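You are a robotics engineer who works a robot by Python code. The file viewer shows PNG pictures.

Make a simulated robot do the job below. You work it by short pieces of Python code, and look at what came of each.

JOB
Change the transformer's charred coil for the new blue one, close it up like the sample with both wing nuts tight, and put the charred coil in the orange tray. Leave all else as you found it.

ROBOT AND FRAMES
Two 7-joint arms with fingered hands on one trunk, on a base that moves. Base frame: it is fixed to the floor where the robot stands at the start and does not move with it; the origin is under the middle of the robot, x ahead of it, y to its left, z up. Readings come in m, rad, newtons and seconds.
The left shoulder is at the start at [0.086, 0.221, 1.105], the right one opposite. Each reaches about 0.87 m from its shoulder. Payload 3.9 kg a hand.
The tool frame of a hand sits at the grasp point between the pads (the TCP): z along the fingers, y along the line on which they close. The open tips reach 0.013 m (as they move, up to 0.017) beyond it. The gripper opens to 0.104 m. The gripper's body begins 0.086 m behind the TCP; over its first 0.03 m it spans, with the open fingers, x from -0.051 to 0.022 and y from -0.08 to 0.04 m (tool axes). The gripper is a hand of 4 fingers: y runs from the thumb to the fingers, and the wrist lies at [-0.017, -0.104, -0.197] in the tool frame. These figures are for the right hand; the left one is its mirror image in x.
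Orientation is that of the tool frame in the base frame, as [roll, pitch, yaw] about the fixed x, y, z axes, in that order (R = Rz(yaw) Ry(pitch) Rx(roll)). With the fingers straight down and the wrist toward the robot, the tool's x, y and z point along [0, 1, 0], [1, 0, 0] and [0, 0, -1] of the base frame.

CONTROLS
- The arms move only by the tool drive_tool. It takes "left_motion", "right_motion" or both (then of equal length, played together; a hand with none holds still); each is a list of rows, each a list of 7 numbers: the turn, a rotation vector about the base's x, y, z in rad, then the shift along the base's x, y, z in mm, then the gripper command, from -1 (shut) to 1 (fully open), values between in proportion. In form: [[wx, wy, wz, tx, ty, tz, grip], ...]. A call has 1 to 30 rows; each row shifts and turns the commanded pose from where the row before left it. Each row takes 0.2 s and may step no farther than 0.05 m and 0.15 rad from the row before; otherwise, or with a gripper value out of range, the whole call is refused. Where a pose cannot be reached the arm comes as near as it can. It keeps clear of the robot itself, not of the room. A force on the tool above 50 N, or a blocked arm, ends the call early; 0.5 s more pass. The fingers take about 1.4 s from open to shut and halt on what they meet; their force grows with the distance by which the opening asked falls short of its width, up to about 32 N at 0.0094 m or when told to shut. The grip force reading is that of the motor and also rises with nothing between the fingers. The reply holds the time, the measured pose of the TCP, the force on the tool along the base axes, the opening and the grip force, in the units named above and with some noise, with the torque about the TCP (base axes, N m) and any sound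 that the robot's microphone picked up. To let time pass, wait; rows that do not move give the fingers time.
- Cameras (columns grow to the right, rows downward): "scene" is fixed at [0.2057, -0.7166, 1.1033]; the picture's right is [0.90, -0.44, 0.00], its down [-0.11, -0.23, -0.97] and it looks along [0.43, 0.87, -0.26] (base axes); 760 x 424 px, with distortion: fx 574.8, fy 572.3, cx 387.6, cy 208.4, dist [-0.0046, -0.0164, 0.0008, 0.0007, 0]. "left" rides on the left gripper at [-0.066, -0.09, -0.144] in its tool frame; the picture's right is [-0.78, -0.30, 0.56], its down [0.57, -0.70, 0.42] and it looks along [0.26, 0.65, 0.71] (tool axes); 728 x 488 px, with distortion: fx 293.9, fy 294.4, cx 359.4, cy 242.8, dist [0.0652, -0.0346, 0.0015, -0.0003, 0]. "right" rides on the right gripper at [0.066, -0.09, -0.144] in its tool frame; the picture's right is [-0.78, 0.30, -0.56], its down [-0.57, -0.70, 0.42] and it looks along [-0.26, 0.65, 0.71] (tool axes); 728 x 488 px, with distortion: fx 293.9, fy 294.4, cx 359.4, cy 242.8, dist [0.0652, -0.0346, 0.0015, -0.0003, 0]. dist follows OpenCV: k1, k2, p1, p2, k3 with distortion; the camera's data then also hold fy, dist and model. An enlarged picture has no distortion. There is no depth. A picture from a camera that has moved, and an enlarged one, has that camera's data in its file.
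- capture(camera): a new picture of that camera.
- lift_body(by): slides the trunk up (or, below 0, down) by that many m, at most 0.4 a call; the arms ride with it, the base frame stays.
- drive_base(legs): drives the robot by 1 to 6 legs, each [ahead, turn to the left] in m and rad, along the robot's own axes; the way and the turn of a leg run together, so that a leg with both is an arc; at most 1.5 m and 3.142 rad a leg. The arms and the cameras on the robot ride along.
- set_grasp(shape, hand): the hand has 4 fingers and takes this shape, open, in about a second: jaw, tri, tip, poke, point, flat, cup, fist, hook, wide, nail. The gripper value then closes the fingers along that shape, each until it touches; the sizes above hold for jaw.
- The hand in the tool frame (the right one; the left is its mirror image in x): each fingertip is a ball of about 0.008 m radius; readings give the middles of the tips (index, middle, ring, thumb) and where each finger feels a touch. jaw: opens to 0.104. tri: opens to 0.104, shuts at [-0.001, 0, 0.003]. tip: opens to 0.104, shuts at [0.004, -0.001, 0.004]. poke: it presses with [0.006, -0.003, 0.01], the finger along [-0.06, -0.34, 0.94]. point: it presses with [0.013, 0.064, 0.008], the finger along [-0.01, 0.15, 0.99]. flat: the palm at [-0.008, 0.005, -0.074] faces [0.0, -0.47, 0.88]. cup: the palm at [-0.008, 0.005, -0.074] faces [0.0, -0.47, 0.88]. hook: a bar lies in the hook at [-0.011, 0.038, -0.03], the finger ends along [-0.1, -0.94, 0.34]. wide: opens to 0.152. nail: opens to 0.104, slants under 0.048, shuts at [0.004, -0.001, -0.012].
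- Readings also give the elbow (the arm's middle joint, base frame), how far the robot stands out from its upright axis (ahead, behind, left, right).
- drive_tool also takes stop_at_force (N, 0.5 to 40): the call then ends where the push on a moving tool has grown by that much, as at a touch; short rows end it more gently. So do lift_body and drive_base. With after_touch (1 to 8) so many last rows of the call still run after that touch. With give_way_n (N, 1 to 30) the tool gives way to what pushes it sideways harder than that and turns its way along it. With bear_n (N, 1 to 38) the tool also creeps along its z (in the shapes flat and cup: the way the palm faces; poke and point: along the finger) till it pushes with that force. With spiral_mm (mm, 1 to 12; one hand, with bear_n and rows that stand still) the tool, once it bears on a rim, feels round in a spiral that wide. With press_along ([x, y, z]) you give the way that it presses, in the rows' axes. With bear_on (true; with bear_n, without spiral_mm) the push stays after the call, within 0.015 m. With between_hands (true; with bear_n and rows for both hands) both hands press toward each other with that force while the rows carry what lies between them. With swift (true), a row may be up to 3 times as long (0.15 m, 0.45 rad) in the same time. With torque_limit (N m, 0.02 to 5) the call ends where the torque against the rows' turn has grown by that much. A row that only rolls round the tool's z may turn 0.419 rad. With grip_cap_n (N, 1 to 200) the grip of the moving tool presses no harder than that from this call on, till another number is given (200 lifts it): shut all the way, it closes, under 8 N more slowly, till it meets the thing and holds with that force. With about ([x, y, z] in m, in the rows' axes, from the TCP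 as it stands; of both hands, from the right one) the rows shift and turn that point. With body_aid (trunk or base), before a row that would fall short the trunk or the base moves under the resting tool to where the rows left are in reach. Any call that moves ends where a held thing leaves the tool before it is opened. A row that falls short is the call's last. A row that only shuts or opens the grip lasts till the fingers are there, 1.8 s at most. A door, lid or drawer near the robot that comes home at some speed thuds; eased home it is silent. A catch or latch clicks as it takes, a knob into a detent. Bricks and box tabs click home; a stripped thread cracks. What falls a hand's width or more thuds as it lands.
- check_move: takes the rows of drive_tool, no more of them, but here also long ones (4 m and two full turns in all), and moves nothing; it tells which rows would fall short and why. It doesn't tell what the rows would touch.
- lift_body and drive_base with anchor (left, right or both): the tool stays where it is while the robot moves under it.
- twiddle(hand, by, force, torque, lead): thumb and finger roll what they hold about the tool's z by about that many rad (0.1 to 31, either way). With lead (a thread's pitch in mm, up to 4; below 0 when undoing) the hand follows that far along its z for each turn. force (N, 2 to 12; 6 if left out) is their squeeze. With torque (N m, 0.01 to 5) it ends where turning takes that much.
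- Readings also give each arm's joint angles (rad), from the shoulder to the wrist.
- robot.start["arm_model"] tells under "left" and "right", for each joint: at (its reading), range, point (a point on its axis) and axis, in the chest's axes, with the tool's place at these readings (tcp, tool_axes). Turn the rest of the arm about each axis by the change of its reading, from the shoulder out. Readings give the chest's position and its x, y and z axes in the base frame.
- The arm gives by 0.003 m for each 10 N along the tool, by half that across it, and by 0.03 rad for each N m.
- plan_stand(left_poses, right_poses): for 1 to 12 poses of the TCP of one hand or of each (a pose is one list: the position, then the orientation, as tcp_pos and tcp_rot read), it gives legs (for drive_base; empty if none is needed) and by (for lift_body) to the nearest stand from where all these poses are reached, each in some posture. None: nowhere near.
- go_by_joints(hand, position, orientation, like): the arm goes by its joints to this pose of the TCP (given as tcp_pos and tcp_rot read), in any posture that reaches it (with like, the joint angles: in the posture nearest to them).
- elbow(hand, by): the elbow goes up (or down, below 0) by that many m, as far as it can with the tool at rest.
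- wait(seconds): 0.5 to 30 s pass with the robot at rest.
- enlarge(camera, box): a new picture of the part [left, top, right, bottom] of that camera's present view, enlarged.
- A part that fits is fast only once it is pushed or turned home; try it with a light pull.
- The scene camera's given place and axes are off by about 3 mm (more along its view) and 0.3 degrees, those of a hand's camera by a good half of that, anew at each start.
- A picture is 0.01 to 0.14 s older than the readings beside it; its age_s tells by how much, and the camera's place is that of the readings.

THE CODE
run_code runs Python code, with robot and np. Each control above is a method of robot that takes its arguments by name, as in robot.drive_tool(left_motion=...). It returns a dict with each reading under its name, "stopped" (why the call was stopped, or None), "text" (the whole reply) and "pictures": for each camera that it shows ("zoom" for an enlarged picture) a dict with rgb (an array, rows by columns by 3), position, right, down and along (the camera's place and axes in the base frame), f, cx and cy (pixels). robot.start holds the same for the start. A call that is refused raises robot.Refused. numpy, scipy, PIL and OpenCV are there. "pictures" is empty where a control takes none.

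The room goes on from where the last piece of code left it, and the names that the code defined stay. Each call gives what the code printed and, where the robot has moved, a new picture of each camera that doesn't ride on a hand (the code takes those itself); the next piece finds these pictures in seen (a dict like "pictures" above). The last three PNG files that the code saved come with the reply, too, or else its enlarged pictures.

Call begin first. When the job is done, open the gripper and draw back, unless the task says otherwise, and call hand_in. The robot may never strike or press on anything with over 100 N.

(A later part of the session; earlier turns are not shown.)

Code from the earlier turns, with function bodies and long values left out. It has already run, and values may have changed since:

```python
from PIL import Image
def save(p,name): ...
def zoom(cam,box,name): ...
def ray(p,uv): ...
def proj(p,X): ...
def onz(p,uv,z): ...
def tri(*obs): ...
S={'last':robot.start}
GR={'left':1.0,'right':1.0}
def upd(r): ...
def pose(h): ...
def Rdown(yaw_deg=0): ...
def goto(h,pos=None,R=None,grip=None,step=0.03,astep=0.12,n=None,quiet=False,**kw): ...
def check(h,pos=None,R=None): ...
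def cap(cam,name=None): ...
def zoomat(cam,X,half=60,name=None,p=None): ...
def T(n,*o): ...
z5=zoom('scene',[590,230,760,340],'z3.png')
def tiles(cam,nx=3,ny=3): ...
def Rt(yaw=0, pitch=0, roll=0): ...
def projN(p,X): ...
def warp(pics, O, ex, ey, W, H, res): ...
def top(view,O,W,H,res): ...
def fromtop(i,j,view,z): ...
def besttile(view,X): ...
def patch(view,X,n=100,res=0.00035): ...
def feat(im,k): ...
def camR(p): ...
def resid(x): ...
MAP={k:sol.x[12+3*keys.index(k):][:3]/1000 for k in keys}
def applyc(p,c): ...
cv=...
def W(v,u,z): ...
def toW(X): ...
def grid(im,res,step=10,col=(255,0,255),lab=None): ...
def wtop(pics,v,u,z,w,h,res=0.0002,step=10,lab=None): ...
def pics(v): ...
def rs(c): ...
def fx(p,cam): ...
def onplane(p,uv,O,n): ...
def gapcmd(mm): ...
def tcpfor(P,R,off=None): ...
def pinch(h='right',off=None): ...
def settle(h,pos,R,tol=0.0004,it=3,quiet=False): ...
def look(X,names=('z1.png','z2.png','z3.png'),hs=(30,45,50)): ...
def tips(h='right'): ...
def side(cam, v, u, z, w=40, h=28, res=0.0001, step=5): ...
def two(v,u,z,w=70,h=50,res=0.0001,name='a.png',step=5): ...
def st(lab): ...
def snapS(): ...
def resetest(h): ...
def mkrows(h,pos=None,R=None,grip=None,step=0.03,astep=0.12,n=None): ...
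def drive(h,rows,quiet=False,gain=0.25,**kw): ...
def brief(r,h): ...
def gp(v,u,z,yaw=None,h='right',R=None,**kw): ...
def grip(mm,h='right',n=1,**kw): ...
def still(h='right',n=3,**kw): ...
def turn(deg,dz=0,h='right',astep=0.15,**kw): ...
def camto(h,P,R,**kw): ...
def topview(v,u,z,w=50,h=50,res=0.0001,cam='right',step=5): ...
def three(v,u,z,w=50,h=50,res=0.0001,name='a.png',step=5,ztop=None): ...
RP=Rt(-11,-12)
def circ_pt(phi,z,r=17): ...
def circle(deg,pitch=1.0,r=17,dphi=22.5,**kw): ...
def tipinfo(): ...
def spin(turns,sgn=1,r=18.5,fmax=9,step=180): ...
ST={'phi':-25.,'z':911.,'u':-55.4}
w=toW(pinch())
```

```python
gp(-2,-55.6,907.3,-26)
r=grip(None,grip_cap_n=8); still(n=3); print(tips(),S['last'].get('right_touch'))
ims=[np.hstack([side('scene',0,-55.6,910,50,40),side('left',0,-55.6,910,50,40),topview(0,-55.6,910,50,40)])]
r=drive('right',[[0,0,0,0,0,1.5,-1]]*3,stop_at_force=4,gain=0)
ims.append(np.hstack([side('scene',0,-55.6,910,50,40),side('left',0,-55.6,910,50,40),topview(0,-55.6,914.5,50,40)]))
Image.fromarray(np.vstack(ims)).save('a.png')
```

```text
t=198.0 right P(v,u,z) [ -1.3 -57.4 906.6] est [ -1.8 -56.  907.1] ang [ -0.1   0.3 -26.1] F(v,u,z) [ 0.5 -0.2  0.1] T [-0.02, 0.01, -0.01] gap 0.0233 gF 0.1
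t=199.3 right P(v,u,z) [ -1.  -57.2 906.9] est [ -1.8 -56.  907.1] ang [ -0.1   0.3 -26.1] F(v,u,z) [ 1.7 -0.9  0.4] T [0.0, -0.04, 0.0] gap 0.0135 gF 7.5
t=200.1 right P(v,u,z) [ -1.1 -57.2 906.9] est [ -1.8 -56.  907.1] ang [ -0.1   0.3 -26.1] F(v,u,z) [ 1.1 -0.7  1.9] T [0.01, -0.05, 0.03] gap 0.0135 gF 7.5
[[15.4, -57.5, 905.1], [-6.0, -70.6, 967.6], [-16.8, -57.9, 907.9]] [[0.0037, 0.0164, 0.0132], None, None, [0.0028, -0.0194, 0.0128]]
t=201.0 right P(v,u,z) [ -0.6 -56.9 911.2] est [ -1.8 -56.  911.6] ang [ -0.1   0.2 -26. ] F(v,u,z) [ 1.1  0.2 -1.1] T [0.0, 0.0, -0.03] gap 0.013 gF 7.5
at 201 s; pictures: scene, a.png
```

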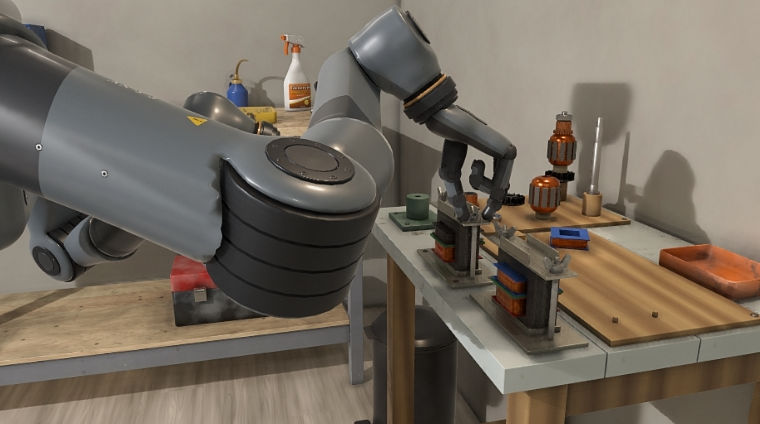

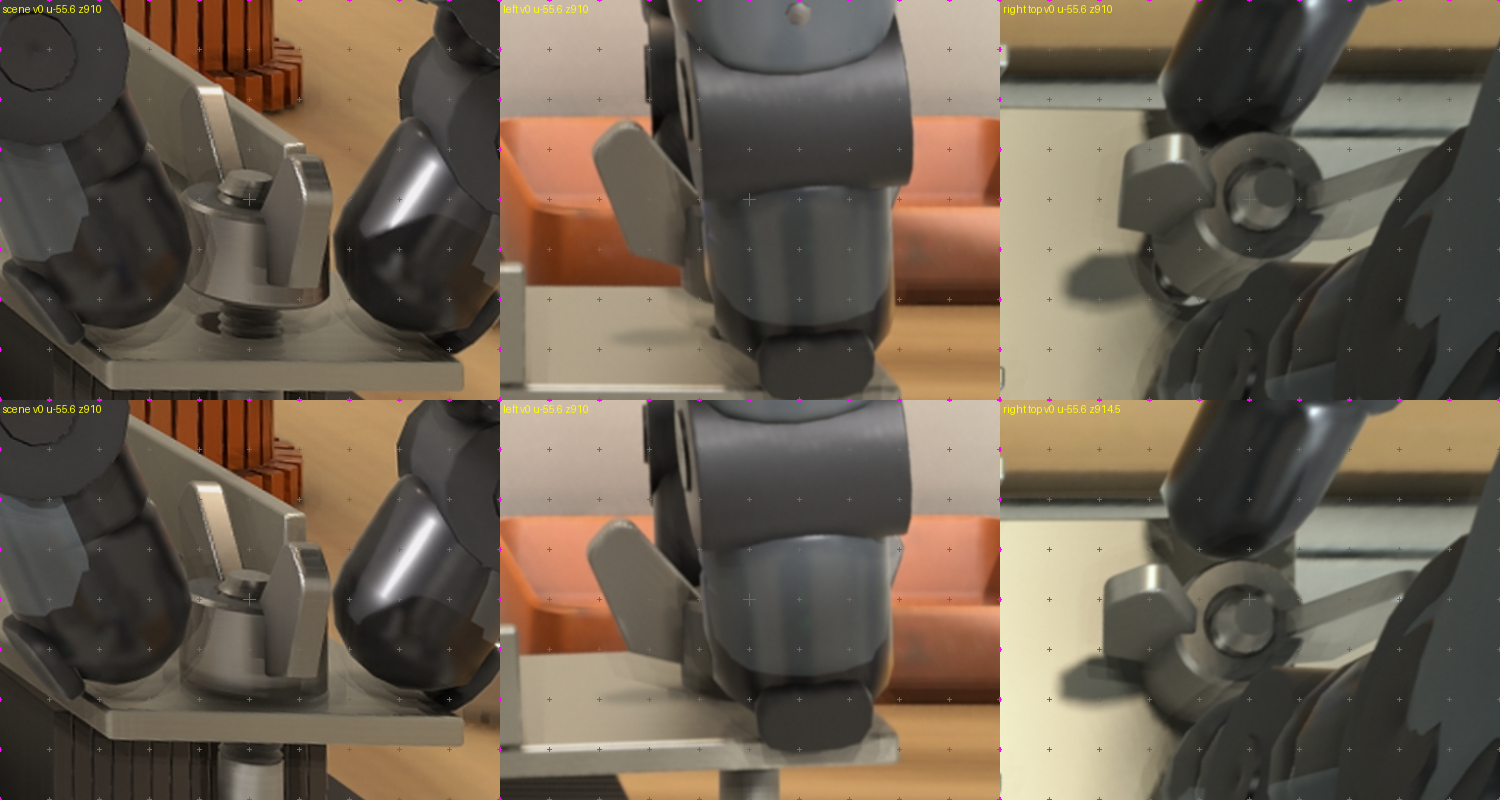

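```python
r=drive('right',[[0,0,0,0,0,-1.5,-1]]*3,gain=0)
grip(22)
gp(-1.5,-55,910,-26)
ims=[np.hstack([side('scene',0,-55.6,910,50,40),side('left',0,-55.6,910,50,40),topview(0,-55.6,910,50,40)])]
r=grip(None,grip_cap_n=8); still(n=3); print(tips(),S['last'].get('right_touch'))
ims.append(np.hstack([side('scene',0,-55.6,910,50,40),side('left',0,-55.6,910,50,40),topview(0,-55.6,910,50,40)]))
Image.fromarray(np.vstack(ims)).save('a.png')
```

```text
t=201.9 right P(v,u,z) [ -1.6 -56.7 907.8] est [ -1.8 -56.  907.1] ang [ -0.1   0.2 -26. ] F(v,u,z) [ 1.   0.1 -0.3] T [0.03, -0.04, 0.05] gap 0.0129 gF 8.5
t=202.9 right P(v,u,z) [ -1.7 -56.7 907.7] est [ -1.8 -56.  907.1] ang [ -0.1   0.3 -26. ] F(v,u,z) [-0.4 -0.6 -0.2] T [0.0, 0.0, -0.04] gap 0.0227 gF 0.0
t=203.5 right P(v,u,z) [ -1.7 -55.9 909.3] est [ -1.5 -55.2 909.8] ang [ -0.1   0.3 -26. ] F(v,u,z) [0.2 0.5 0.5] T [0.04, -0.01, -0.03] gap 0.0227 gF 0.0
t=204.6 right P(v,u,z) [ -2.7 -56.7 909.1] est [ -1.5 -55.2 909.8] ang [ -0.1   0.3 -26. ] F(v,u,z) [1.  0.8 1.1] T [0.02, -0.04, 0.0] gap 0.0093 gF 7.4
t=205.4 right P(v,u,z) [ -2.7 -57.  909.2] est [ -1.5 -55.2 909.8] ang [ -0.1   0.3 -26. ] F(v,u,z) [0.2 0.9 0.1] T [-0.01, -0.04, 0.03] gap 0.0102 gF 3.7
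[[10.2, -56.4, 909.1], [-8.9, -69.9, 967.0], [-16.2, -56.8, 910.1]] [[0.0048, 0.0066, 0.0044], None, None, [0.0025, -0.0079, 0.0035]]
at 205 s; pictures: scene, a.png
```

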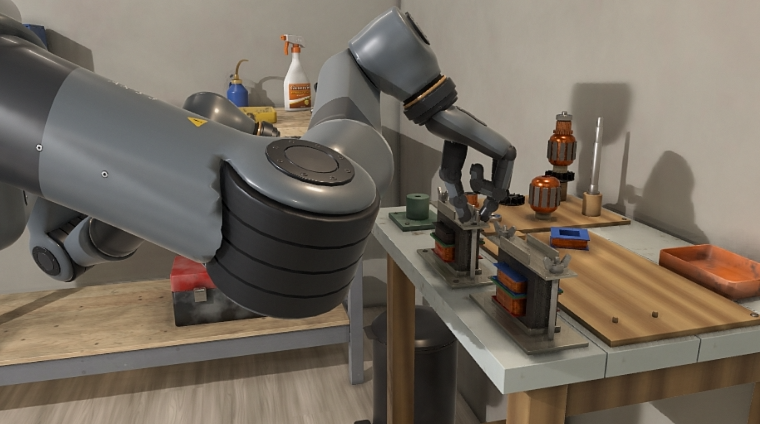

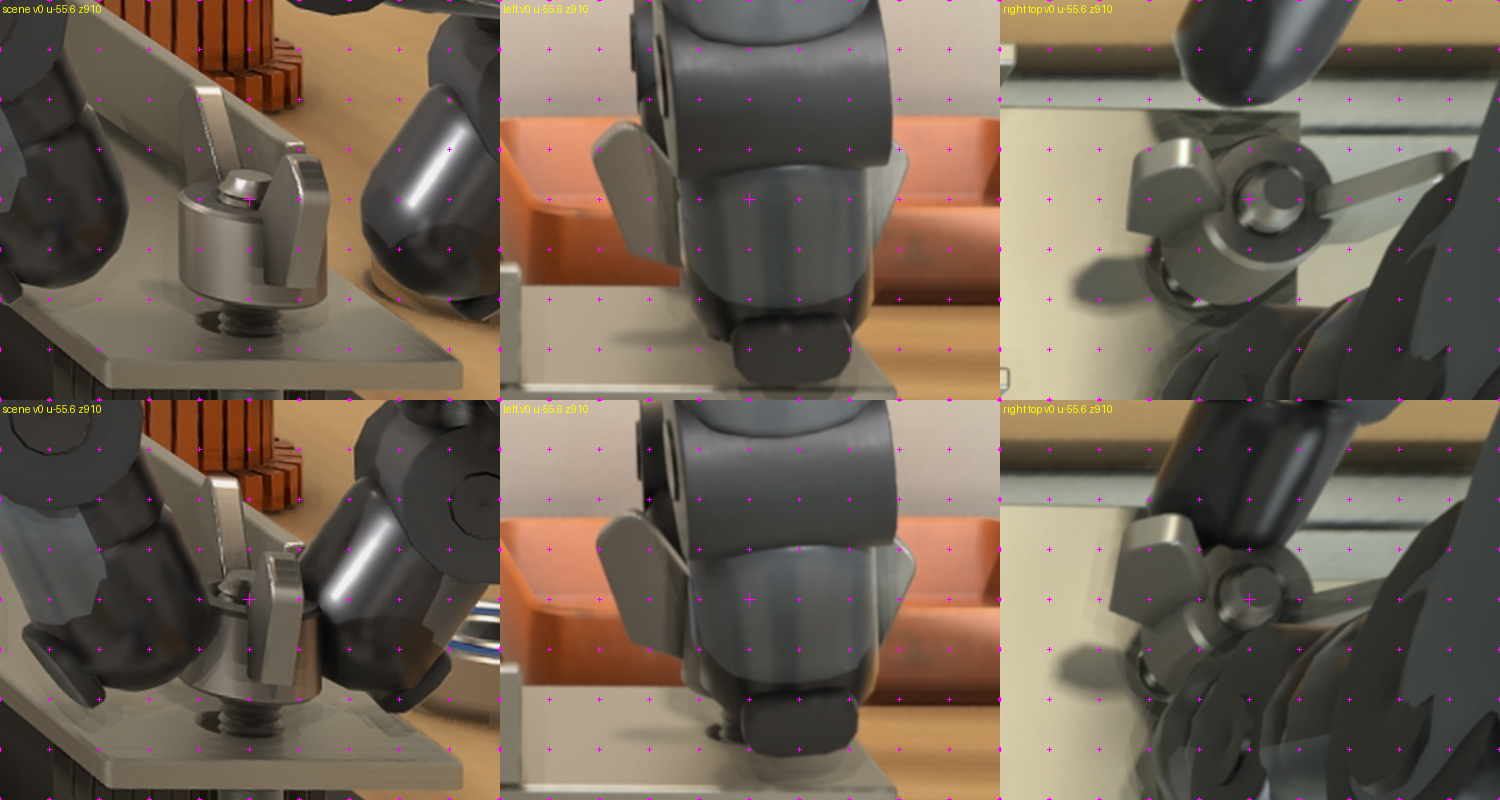

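```python
still(n=3)
r=drive('right',[[0,0,0,0,0,1.5,-1]]*3,stop_at_force=4,gain=0)
ims=[np.hstack([side('scene',0,-55.6,915,50,40),side('left',0,-55.6,915,50,40),topview(0,-55.6,914.5,50,40)])]
if not r['stopped']:
    r=drive('right',[[0,0,0,0,0,2,-1]]*6,stop_at_force=4,gain=0)
    ims.append(np.hstack([side('scene',0,-55.6,925,50,40),side('left',0,-55.6,925,50,40),topview(0,-55.6,926.5,50,40)]))
Image.fromarray(np.vstack(ims)).save('a.png'); print(tips(),S['last'].get('right_touch'))
```

```text
t=206.1 right P(v,u,z) [ -2.7 -56.9 909.2] est [ -1.5 -55.2 909.8] ang [ -0.1   0.3 -26. ] F(v,u,z) [ 1.8  1.2 -0.7] T [0.01, -0.01, 0.0] gap 0.0102 gF 4.1
t=207.2 right P(v,u,z) [ -1.6 -55.6 914.7] est [ -1.5 -55.2 914.3] ang [ -0.1   0.3 -26. ] F(v,u,z) [ 0.  -0.7 -0.3] T [-0.03, 0.04, 0.05] gap 0.0103 gF 3.6
t=208.9 right P(v,u,z) [ -1.3 -54.9 927. ] est [ -1.5 -55.2 926.3] ang [ -0.1   0.3 -26. ] F(v,u,z) [ 0.1 -0.5 -0.3] T [-0.02, 0.02, 0.01] gap 0.0103 gF 3.2
[[11.6, -54.3, 926.9], [-6.8, -69.1, 983.4], [-14.7, -54.7, 927.4]] [[0.0046, 0.0047, 0.0043], None, None, [0.0028, -0.0079, 0.0028]]
at 209 s; pictures: scene, a.png
```

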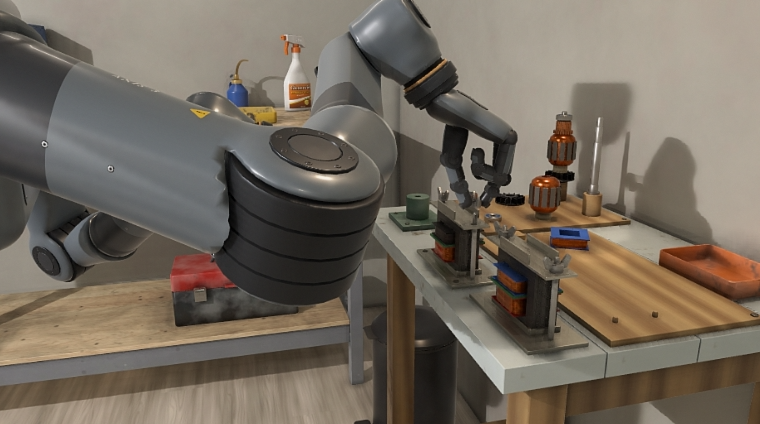

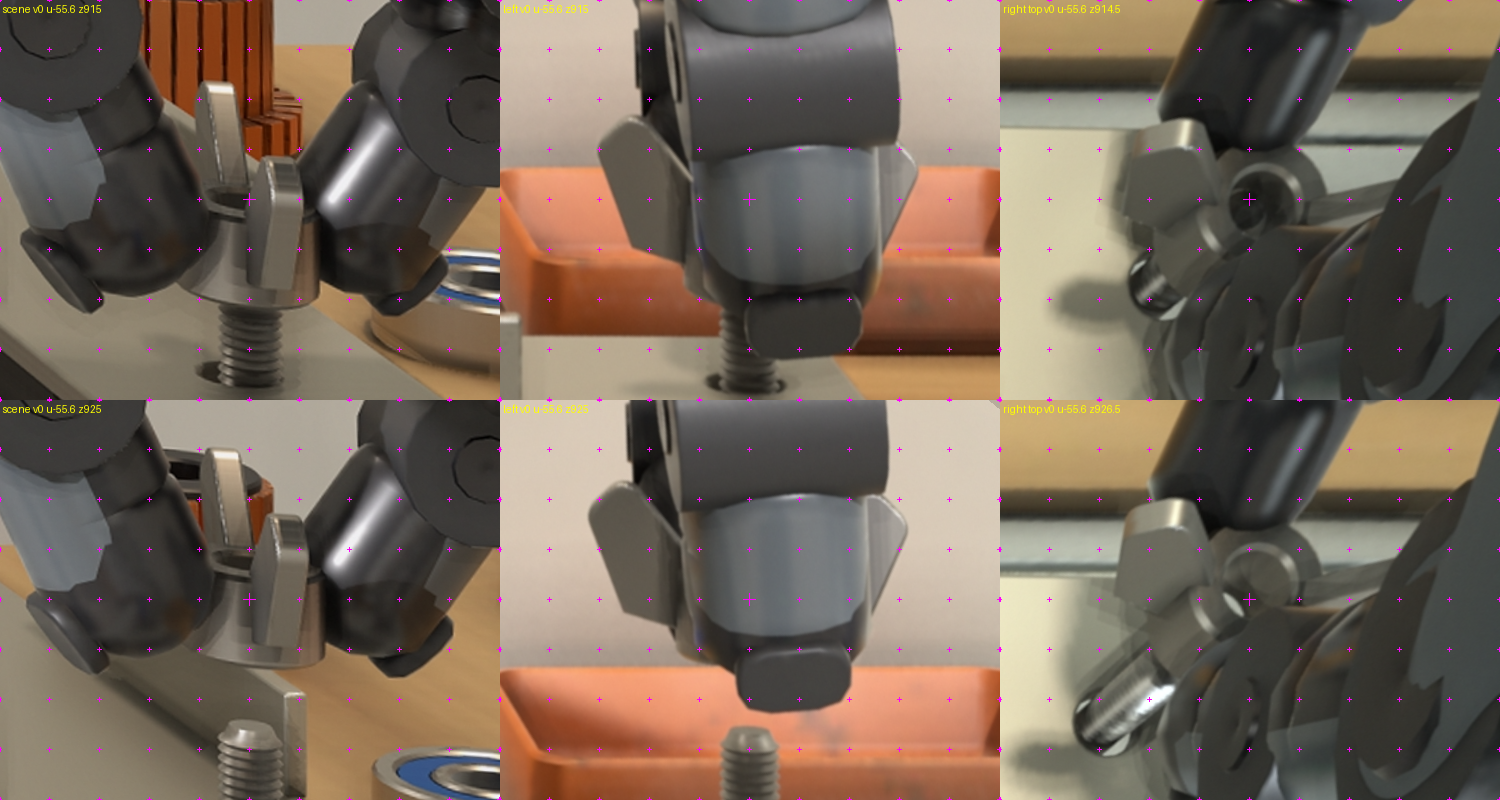

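```python
gp(-1.5,-55.2,960,-26,step=0.012)
im1=wtop(pics(cv[5]),150,-90,827,760,640,res=0.0006,step=20)
im2=wtop(pics(cv[10]),150,-90,827,760,640,res=0.0006,step=20)
Image.fromarray(np.hstack([im1,im2])).save('a.png')
for k in ('c1','c2','c3'): print(k,toW(MAP[k]))
q=fx(z5,'scene')
for uv in [(150,351),(302,330)]: print('peg',toW(onz(q,uv,0.827)))
```

```text
t=210.0 right P(v,u,z) [ -1.6 -54.9 961.5] est [ -1.5 -55.1 960.4] ang [ -0.1   0.3 -25.9] F(v,u,z) [ 0.3 -0.1 -0.4] T [0.0, 0.0, -0.03] gap 0.0103 gF 3.4
c1 [182.2226  65.3482 844.3479]
c2 [229.1915  38.1005 844.2351]
c3 [202.4829  -6.9934 843.6143]
peg [  95.5411 -214.9051  827.    ]
peg [ 145.9807 -214.8102  827.    ]
at 210 s; pictures: scene, a.png
```

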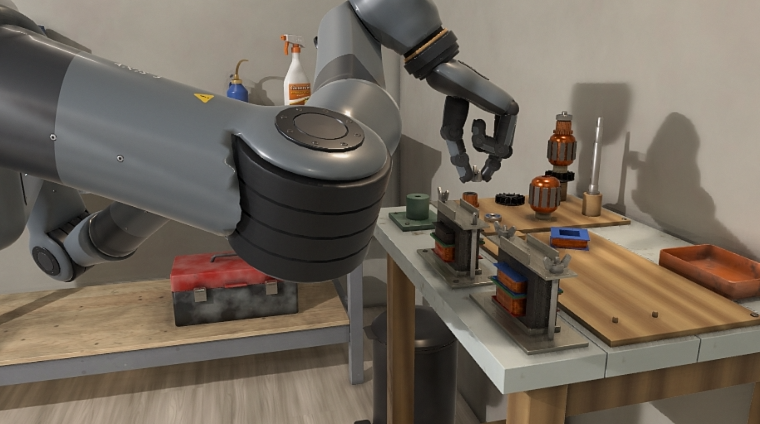

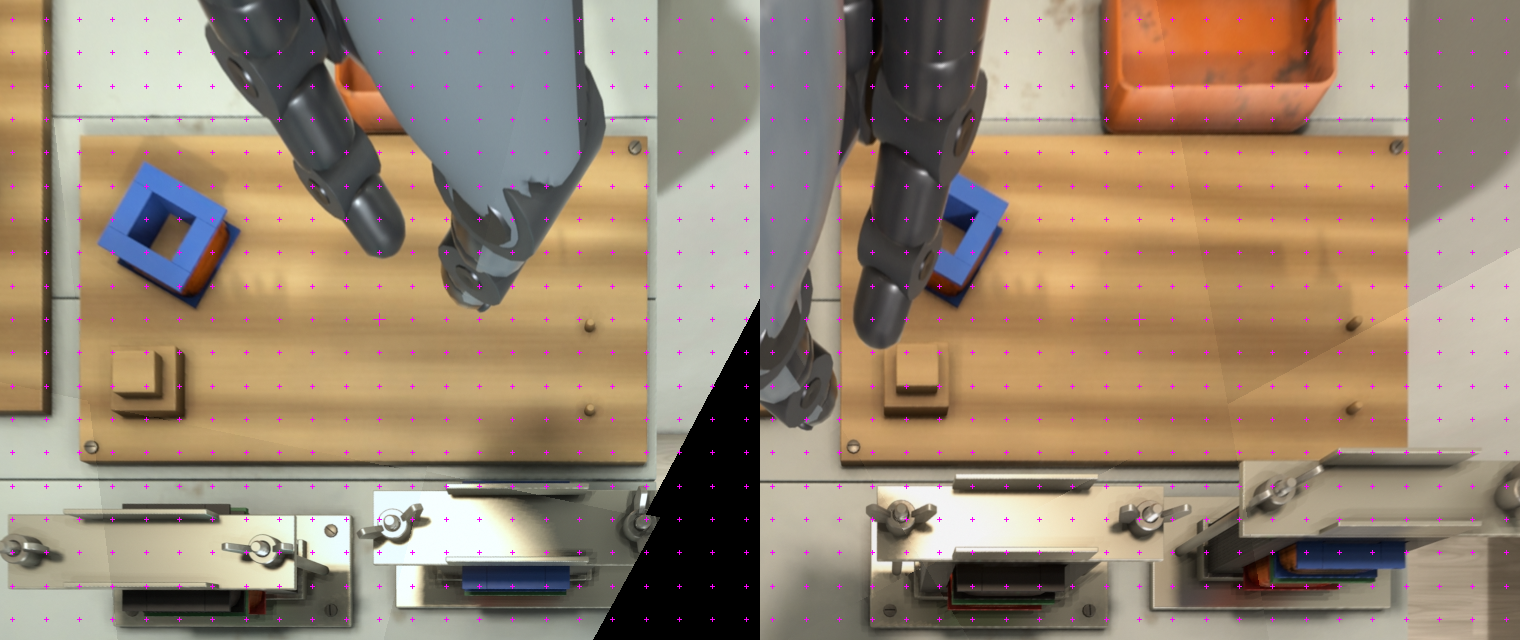

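```python
NA=(190,-210)
gp(100,-120,960,-26,step=0.02); gp(*NA,960,-26,step=0.02); gp(*NA,870,-26,step=0.02); gp(*NA,845,-26,step=0.008)
r=gp(*NA,832,-26,step=0.002,stop_at_force=2)
print(tips(),S['last'].get('right_touch'))
def two_r(v,u,z,w=60,h=45,res=0.0001,ztop=None,step=5): return np.hstack([side('scene',v,u,z,w,h,res,step),topview(v,u,ztop or z,w,h,res,step=step)])
Image.fromarray(two_r(NA[0]+2,NA[1],836)).save('a.png')
```

```text
t=211.8 right P(v,u,z) [ 101.  -120.   957.7] est [ 100.2 -120.   959.4] ang [  0.3  -0.  -25.9] F(v,u,z) [-0.4 -0.4  0.2] T [0.0, 0.01, 0.02] gap 0.0105 gF 3.7
t=213.7 right P(v,u,z) [ 190.2 -211.2  958.7] est [ 190.1 -210.3  959.7] ang [  0.3  -0.  -25.9] F(v,u,z) [-0.3 -0.8  0.5] T [0.01, -0.02, -0.03] gap 0.0092 gF 3.4
t=215.0 right P(v,u,z) [ 189.9 -210.5  870.3] est [ 190.  -210.1  870.1] ang [  0.2  -0.  -26. ] F(v,u,z) [0.2 0.5 0.1] T [0.01, -0.02, 0.01] gap 0.0091 gF 3.9
t=216.1 right P(v,u,z) [ 190.2 -209.2  844.8] est [ 190.1 -209.8  845. ] ang [  0.3  -0.1 -25.9] F(v,u,z) [-0.5  0.4  0.1] T [0.01, 0.0, 0.02] gap 0.0091 gF 3.5
t=217.9 right P(v,u,z) [ 191.1 -209.5  837. ] est [ 191.1 -209.5  837. ] ang [ -0.3  -0.2 -26. ] F(v,u,z) [-0.8  0.   1. ] T [0.03, -0.03, 0.02] gap 0.0087 gF 4.2 STOP=stopped in row 6 (right hand): the force on the tool changed by as much as was asked; the commanded pose now lies on the row's line, as far along as the tool got
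[[203.9, -208.0, 836.5], [185.4, -223.3, 895.3], [178.1, -210.6, 837.6]] [[0.0059, 0.0053, 0.0058], None, None, [0.0014, -0.0078, 0.0027]]
at 218 s; pictures: scene, a.png
```

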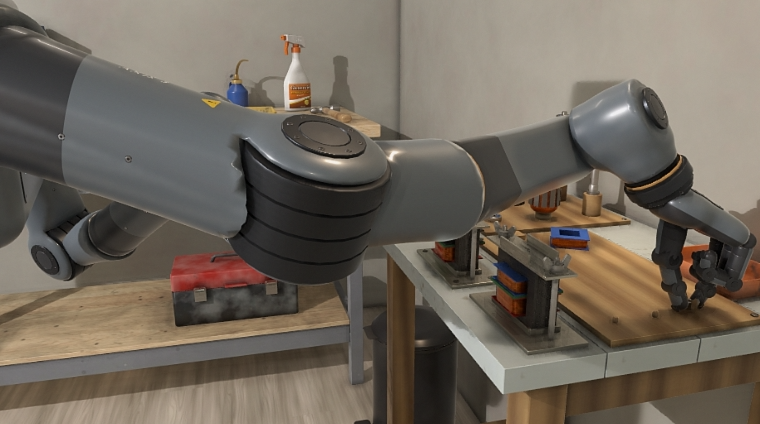

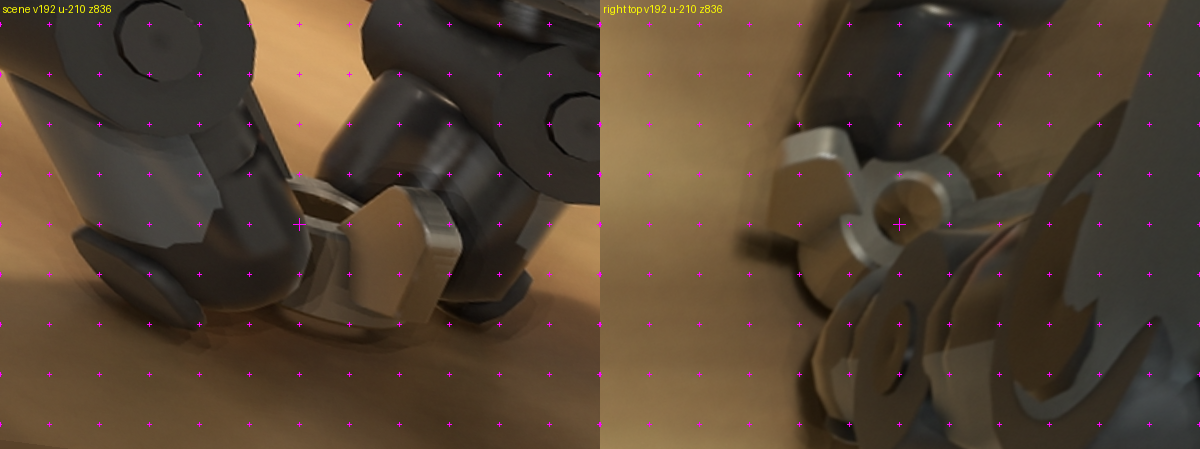

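```python
grip(18)
ims=[two_r(NA[0]+2,NA[1],836)]
r=grip(None,grip_cap_n=8); still(n=4); print(tips(),S['last'].get('right_touch'))
r=drive('right',[[0,0,0,0,0,2,-1]]*3,gain=0); still(n=3); print(tips(),S['last'].get('right_touch'))
ims.append(two_r(NA[0]+2,NA[1],842))
Image.fromarray(np.vstack(ims)).save('a.png')
```

```text
t=219.2 right P(v,u,z) [ 191.2 -209.5  837. ] est [ 191.1 -209.5  837. ] ang [ -0.3  -0.2 -26. ] F(v,u,z) [0.3 0.8 0.7] T [0.01, 0.05, -0.03] gap 0.0202 gF 0.1
t=219.9 right P(v,u,z) [ 191.3 -209.4  837.5] est [ 191.1 -209.5  837. ] ang [ -0.3  -0.2 -26. ] F(v,u,z) [ 0.8 -0.5  2. ] T [0.0, -0.02, -0.02] gap 0.0073 gF 3.0
t=220.9 right P(v,u,z) [ 191.  -209.3  837.2] est [ 191.1 -209.5  837. ] ang [ -0.3  -0.2 -26. ] F(v,u,z) [-0.1  0.2  1.2] T [-0.03, 0.01, 0.01] gap 0.0071 gF 8.1
[[202.1, -208.1, 836.5], [185.6, -222.1, 893.7], [180.0, -211.7, 836.9]] [[0.005, 0.0052, 0.0044], None, None, [0.0011, -0.007, 0.0041]]
t=222.0 right P(v,u,z) [ 190.6 -209.4  845.4] est [ 191.1 -209.5  843. ] ang [ -0.3  -0.2 -26. ] F(v,u,z) [-0.5  0.2 -0.1] T [0.0, 0.01, 0.03] gap 0.0072 gF 8.0
t=222.8 right P(v,u,z) [ 190.8 -209.6  845.2] est [ 191.1 -209.5  843. ] ang [ -0.3  -0.2 -26. ] F(v,u,z) [ 0.3  0.5 -0.8] T [0.02, 0.02, 0.0] gap 0.0072 gF 8.4
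[[196.4, -207.6, 847.2], [185.0, -223.4, 904.8], [183.0, -212.1, 848.0]] [[0.0044, 0.0011, 0.0057], None, None, [0.0026, -0.0094, 0.0099]]
at 223 s; pictures: scene, a.png
```

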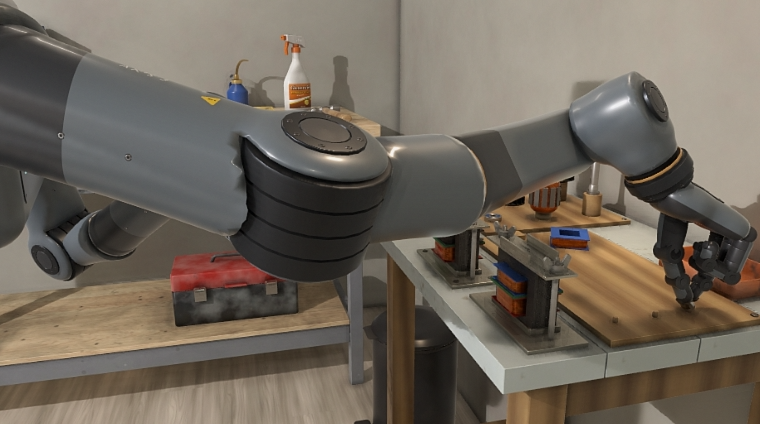

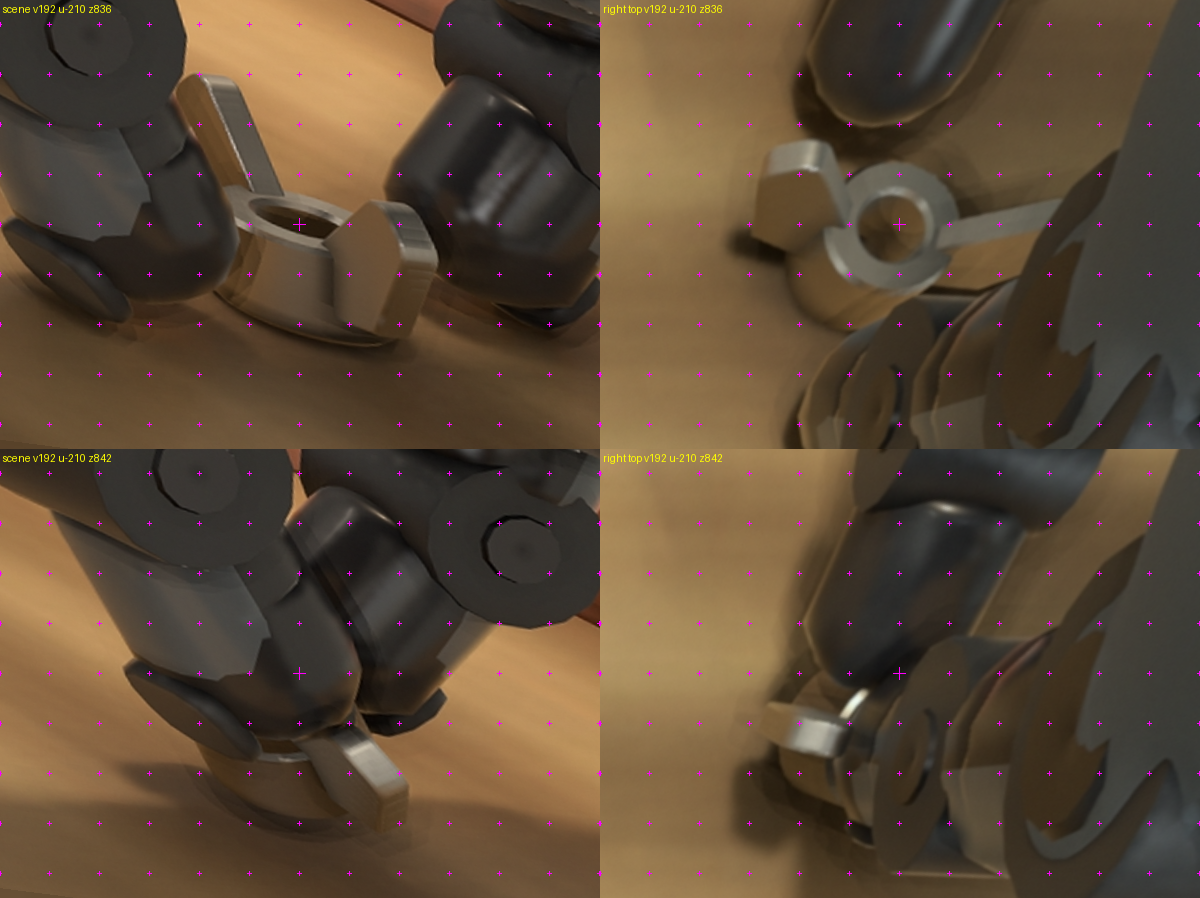

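```python
X=W(192,-210,835)
zoomat('scene',X,25,'z1.png'); zoomat('right',X,50,'z2.png'); 
```

```text
at 223 s; pictures: z1.png, z2.png
```

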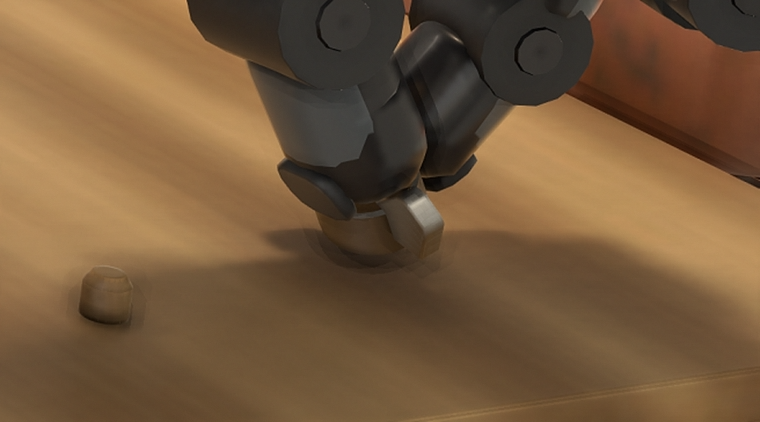

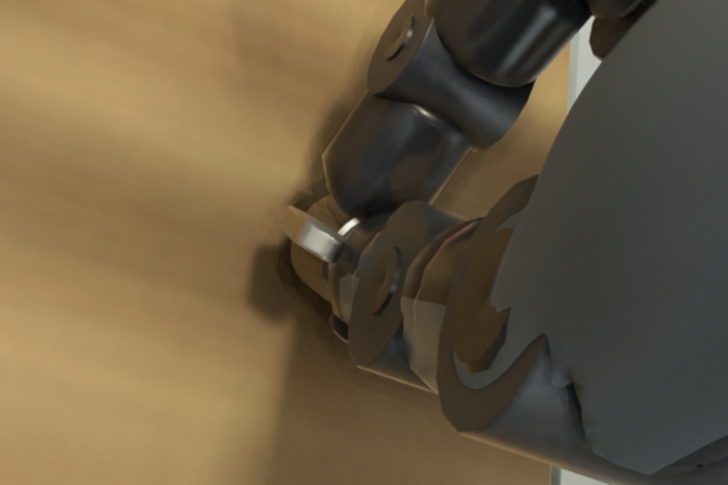

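```python
r=drive('right',[[0,0,0,0,0,-1,-1]]*2,gain=0,stop_at_force=2)
drive('right',[[0,0,0,0,0,0,gapcmd(m)] for m in (4,6,8,10,12,14,17,20,24)])
Image.fromarray(two_r(NA[0]+2,NA[1],836)).save('a.png')
```

```text
t=224.6 right P(v,u,z) [ 190.5 -209.2  842.1] est [ 190.5 -209.2  842.1] ang [ -0.3  -0.2 -26. ] F(v,u,z) [-0.6 -0.1  0.5] T [0.03, 0.0, -0.01] gap 0.0072 gF 7.9 STOP=stopped in row 2 (right hand): the force on the tool changed by as much as was asked; the commanded pose now lies on the row's line, as far along as the tool got
t=227.0 right P(v,u,z) [ 190.6 -209.2  841.8] est [ 190.5 -209.2  842.1] ang [ -0.3  -0.2 -26. ] F(v,u,z) [ 0.4 -0.   0. ] T [0.0, -0.01, 0.02] gap 0.0227 gF 0.1
at 227 s; pictures: scene, a.png
```

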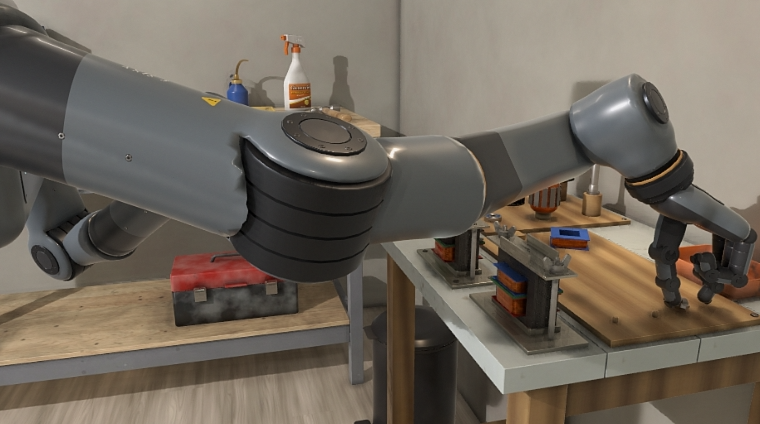

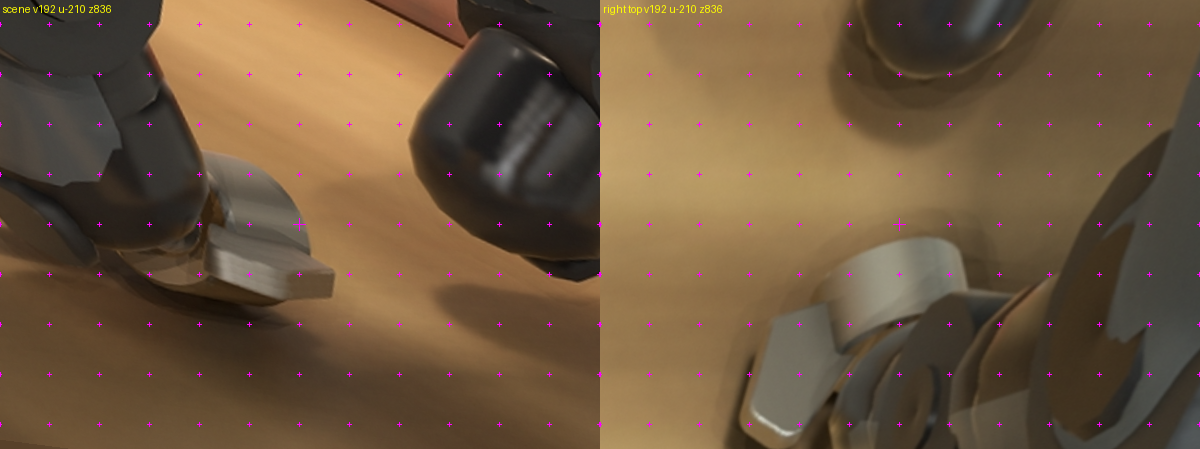

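```python
p=toW(pinch()); gp(p[0],p[1],870,-26,step=0.008)
gp(185,-225,880,-26)
X=W(183,-210,833)
qs=fx(zoomat('scene',X,25,'z1.png'),'scene'); qr=fx(zoomat('right',X,40,'z2.png'),'right')
Image.fromarray(topview(183,-210,833.5,60,60)).save('a.png')
```

```text
t=228.3 right P(v,u,z) [ 190.6 -210.5  870.5] est [ 190.6 -209.6  870.1] ang [  0.4   0.2 -26. ] F(v,u,z) [-0.2  0.1  0.3] T [0.01, 0.0, 0.03] gap 0.0221 gF 0.1
t=229.7 right P(v,u,z) [ 184.8 -224.9  881.3] est [ 185.  -225.   880.3] ang [  0.4   0.2 -26. ] F(v,u,z) [ 0.6  0.4 -0.6] T [-0.01, 0.01, 0.02] gap 0.0221 gF 0.1
at 230 s; pictures: scene, z1.png, z2.png, a.png
```

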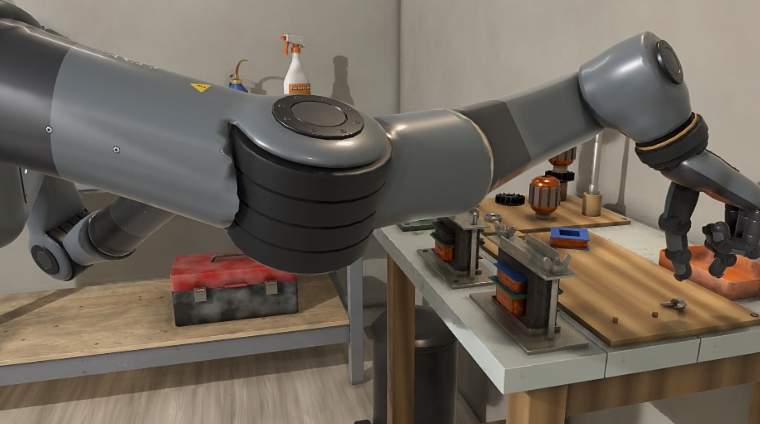

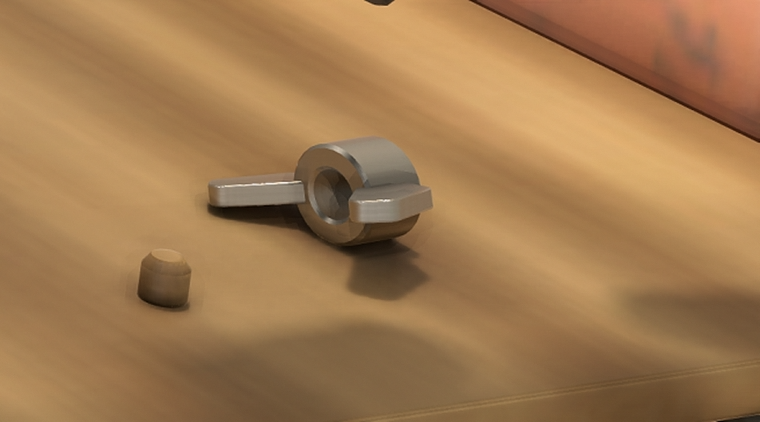

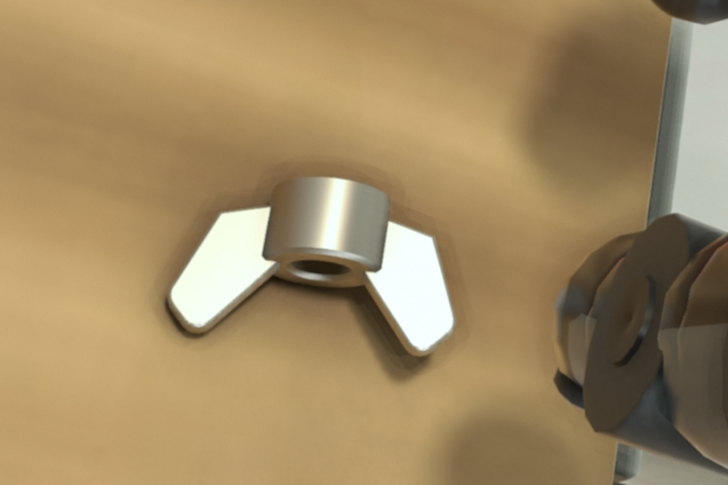

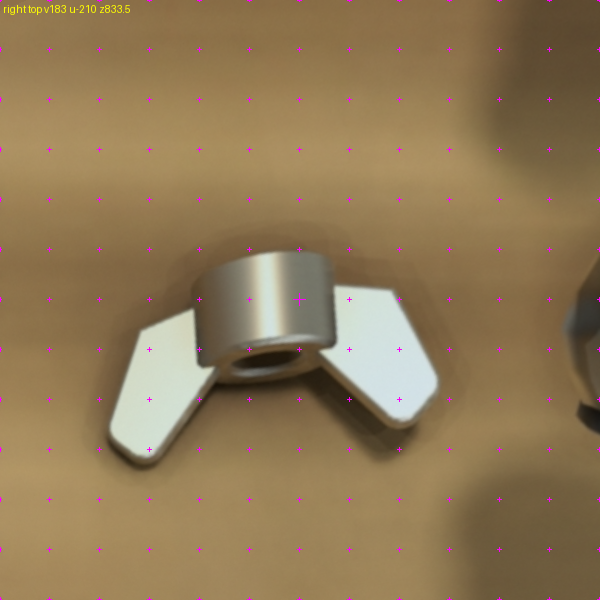

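```python
ims=[np.hstack([wtop(pics(cv[i]),115,45,z,280,280,res=0.0002,step=5,lab=f'{i} z{z}') for i in (1,2,5,7,12)]) for z in (843,846)]
Image.fromarray(np.vstack(ims)).save('a.png')
gp(185,-225,965,-26); gp(-1.5,55.8,965,-26)
gp(-1.5,55.8,945,-26)
three(0,55.6,917,name='b.png')
```

```text
t=230.9 right P(v,u,z) [ 182.8 -225.4  964.7] est [ 184.4 -225.1  964.9] ang [ -0.1   0.3 -26.1] F(v,u,z) [ 0.7  0.2 -0.8] T [-0.01, 0.0, -0.02] gap 0.0221 gF 0.0
t=233.7 right P(v,u,z) [ -0.7  53.6 966.1] est [ -1.3  55.2 965.3] ang [ -0.1  -0.  -26.1] F(v,u,z) [-0.4  0.   0.6] T [0.01, -0.02, -0.03] gap 0.0221 gF 0.0
t=234.3 right P(v,u,z) [ -0.9  53.8 944.4] est [ -1.3  55.3 944.9] ang [  0.    0.1 -25.9] F(v,u,z) [ 0.4 -0.  -0.1] T [0.02, 0.01, 0.03] gap 0.0221 gF 0.1
at 234 s; pictures: scene, a.png, b.png
```

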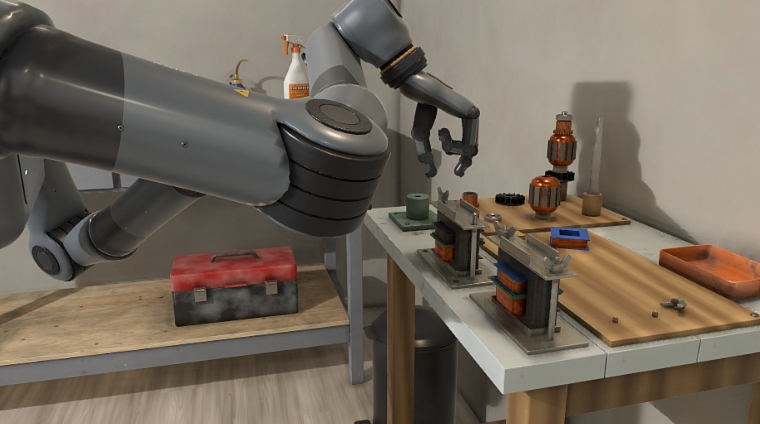

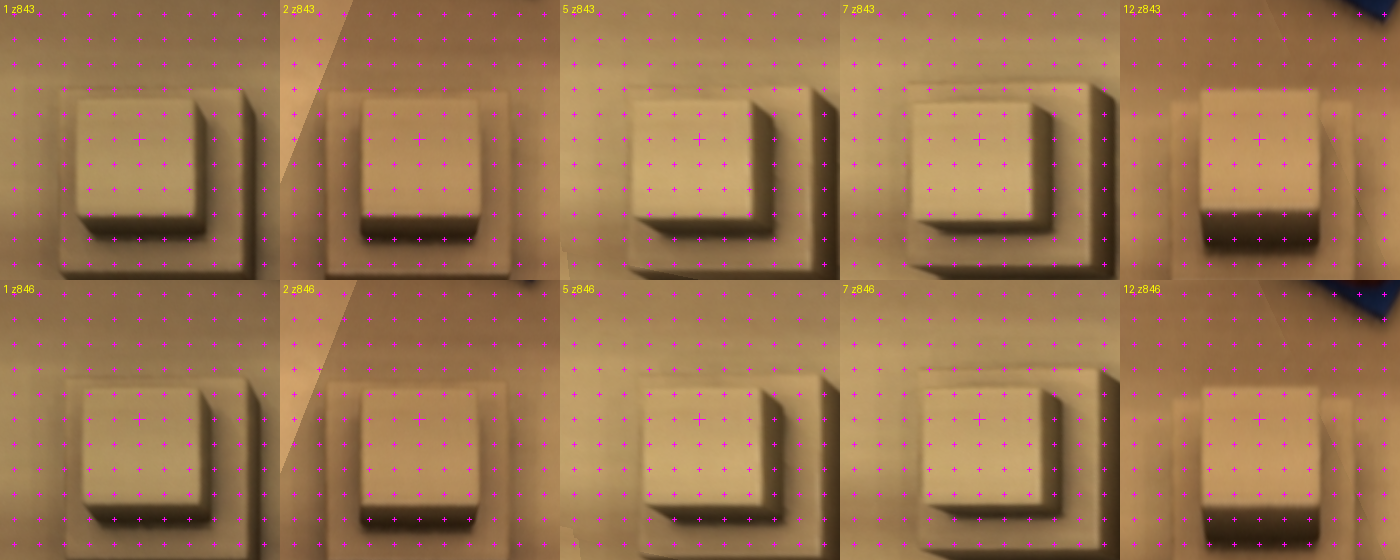

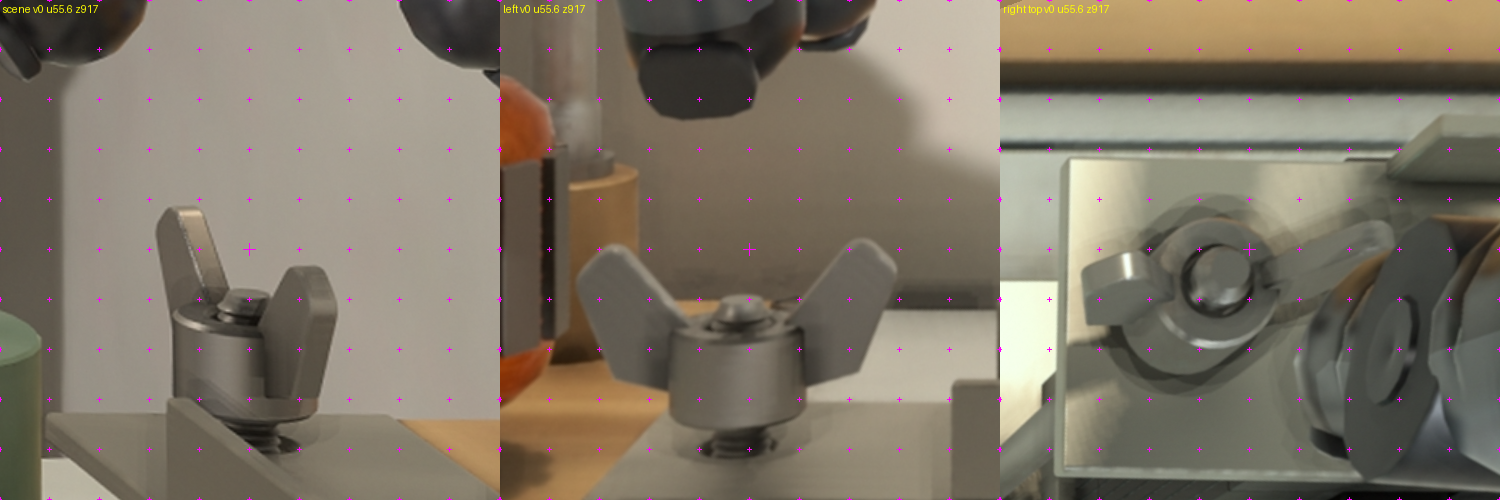

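```python
gp(-1.8,56.2,925,-20); gp(-1.8,56.2,909.6,-20,step=0.004,stop_at_force=3)
def trio(v,u,z,w=50,h=40,ztop=None,res=0.0001,step=5): return np.hstack([side('scene',v,u,z,w,h,res,step),side('left',v,u,z,w,h,res,step),topview(v,u,ztop or z,w,h,res,step=step)])
Image.fromarray(trio(0,55.6,910)).save('a.png'); print(tips())
```

```text
t=234.9 right P(v,u,z) [ -0.7  52.4 927. ] est [ -1.5  55.3 925.5] ang [ -0.1  -0.  -19.9] F(v,u,z) [-0.1  0.7 -0.8] T [0.01, -0.03, 0.0] gap 0.0221 gF 0.0
t=236.2 right P(v,u,z) [ -0.8  56.6 910.7] est [ -1.6  56.3 909.9] ang [  0.1  -0.  -19.9] F(v,u,z) [ 1.  -0.3 -0.1] T [0.01, 0.01, -0.04] gap 0.0221 gF 0.1
[[19.0, 56.7, 910.2], [-6.2, 42.7, 960.2], [-21.3, 56.0, 911.7]]
at 236 s; pictures: scene, a.png
```

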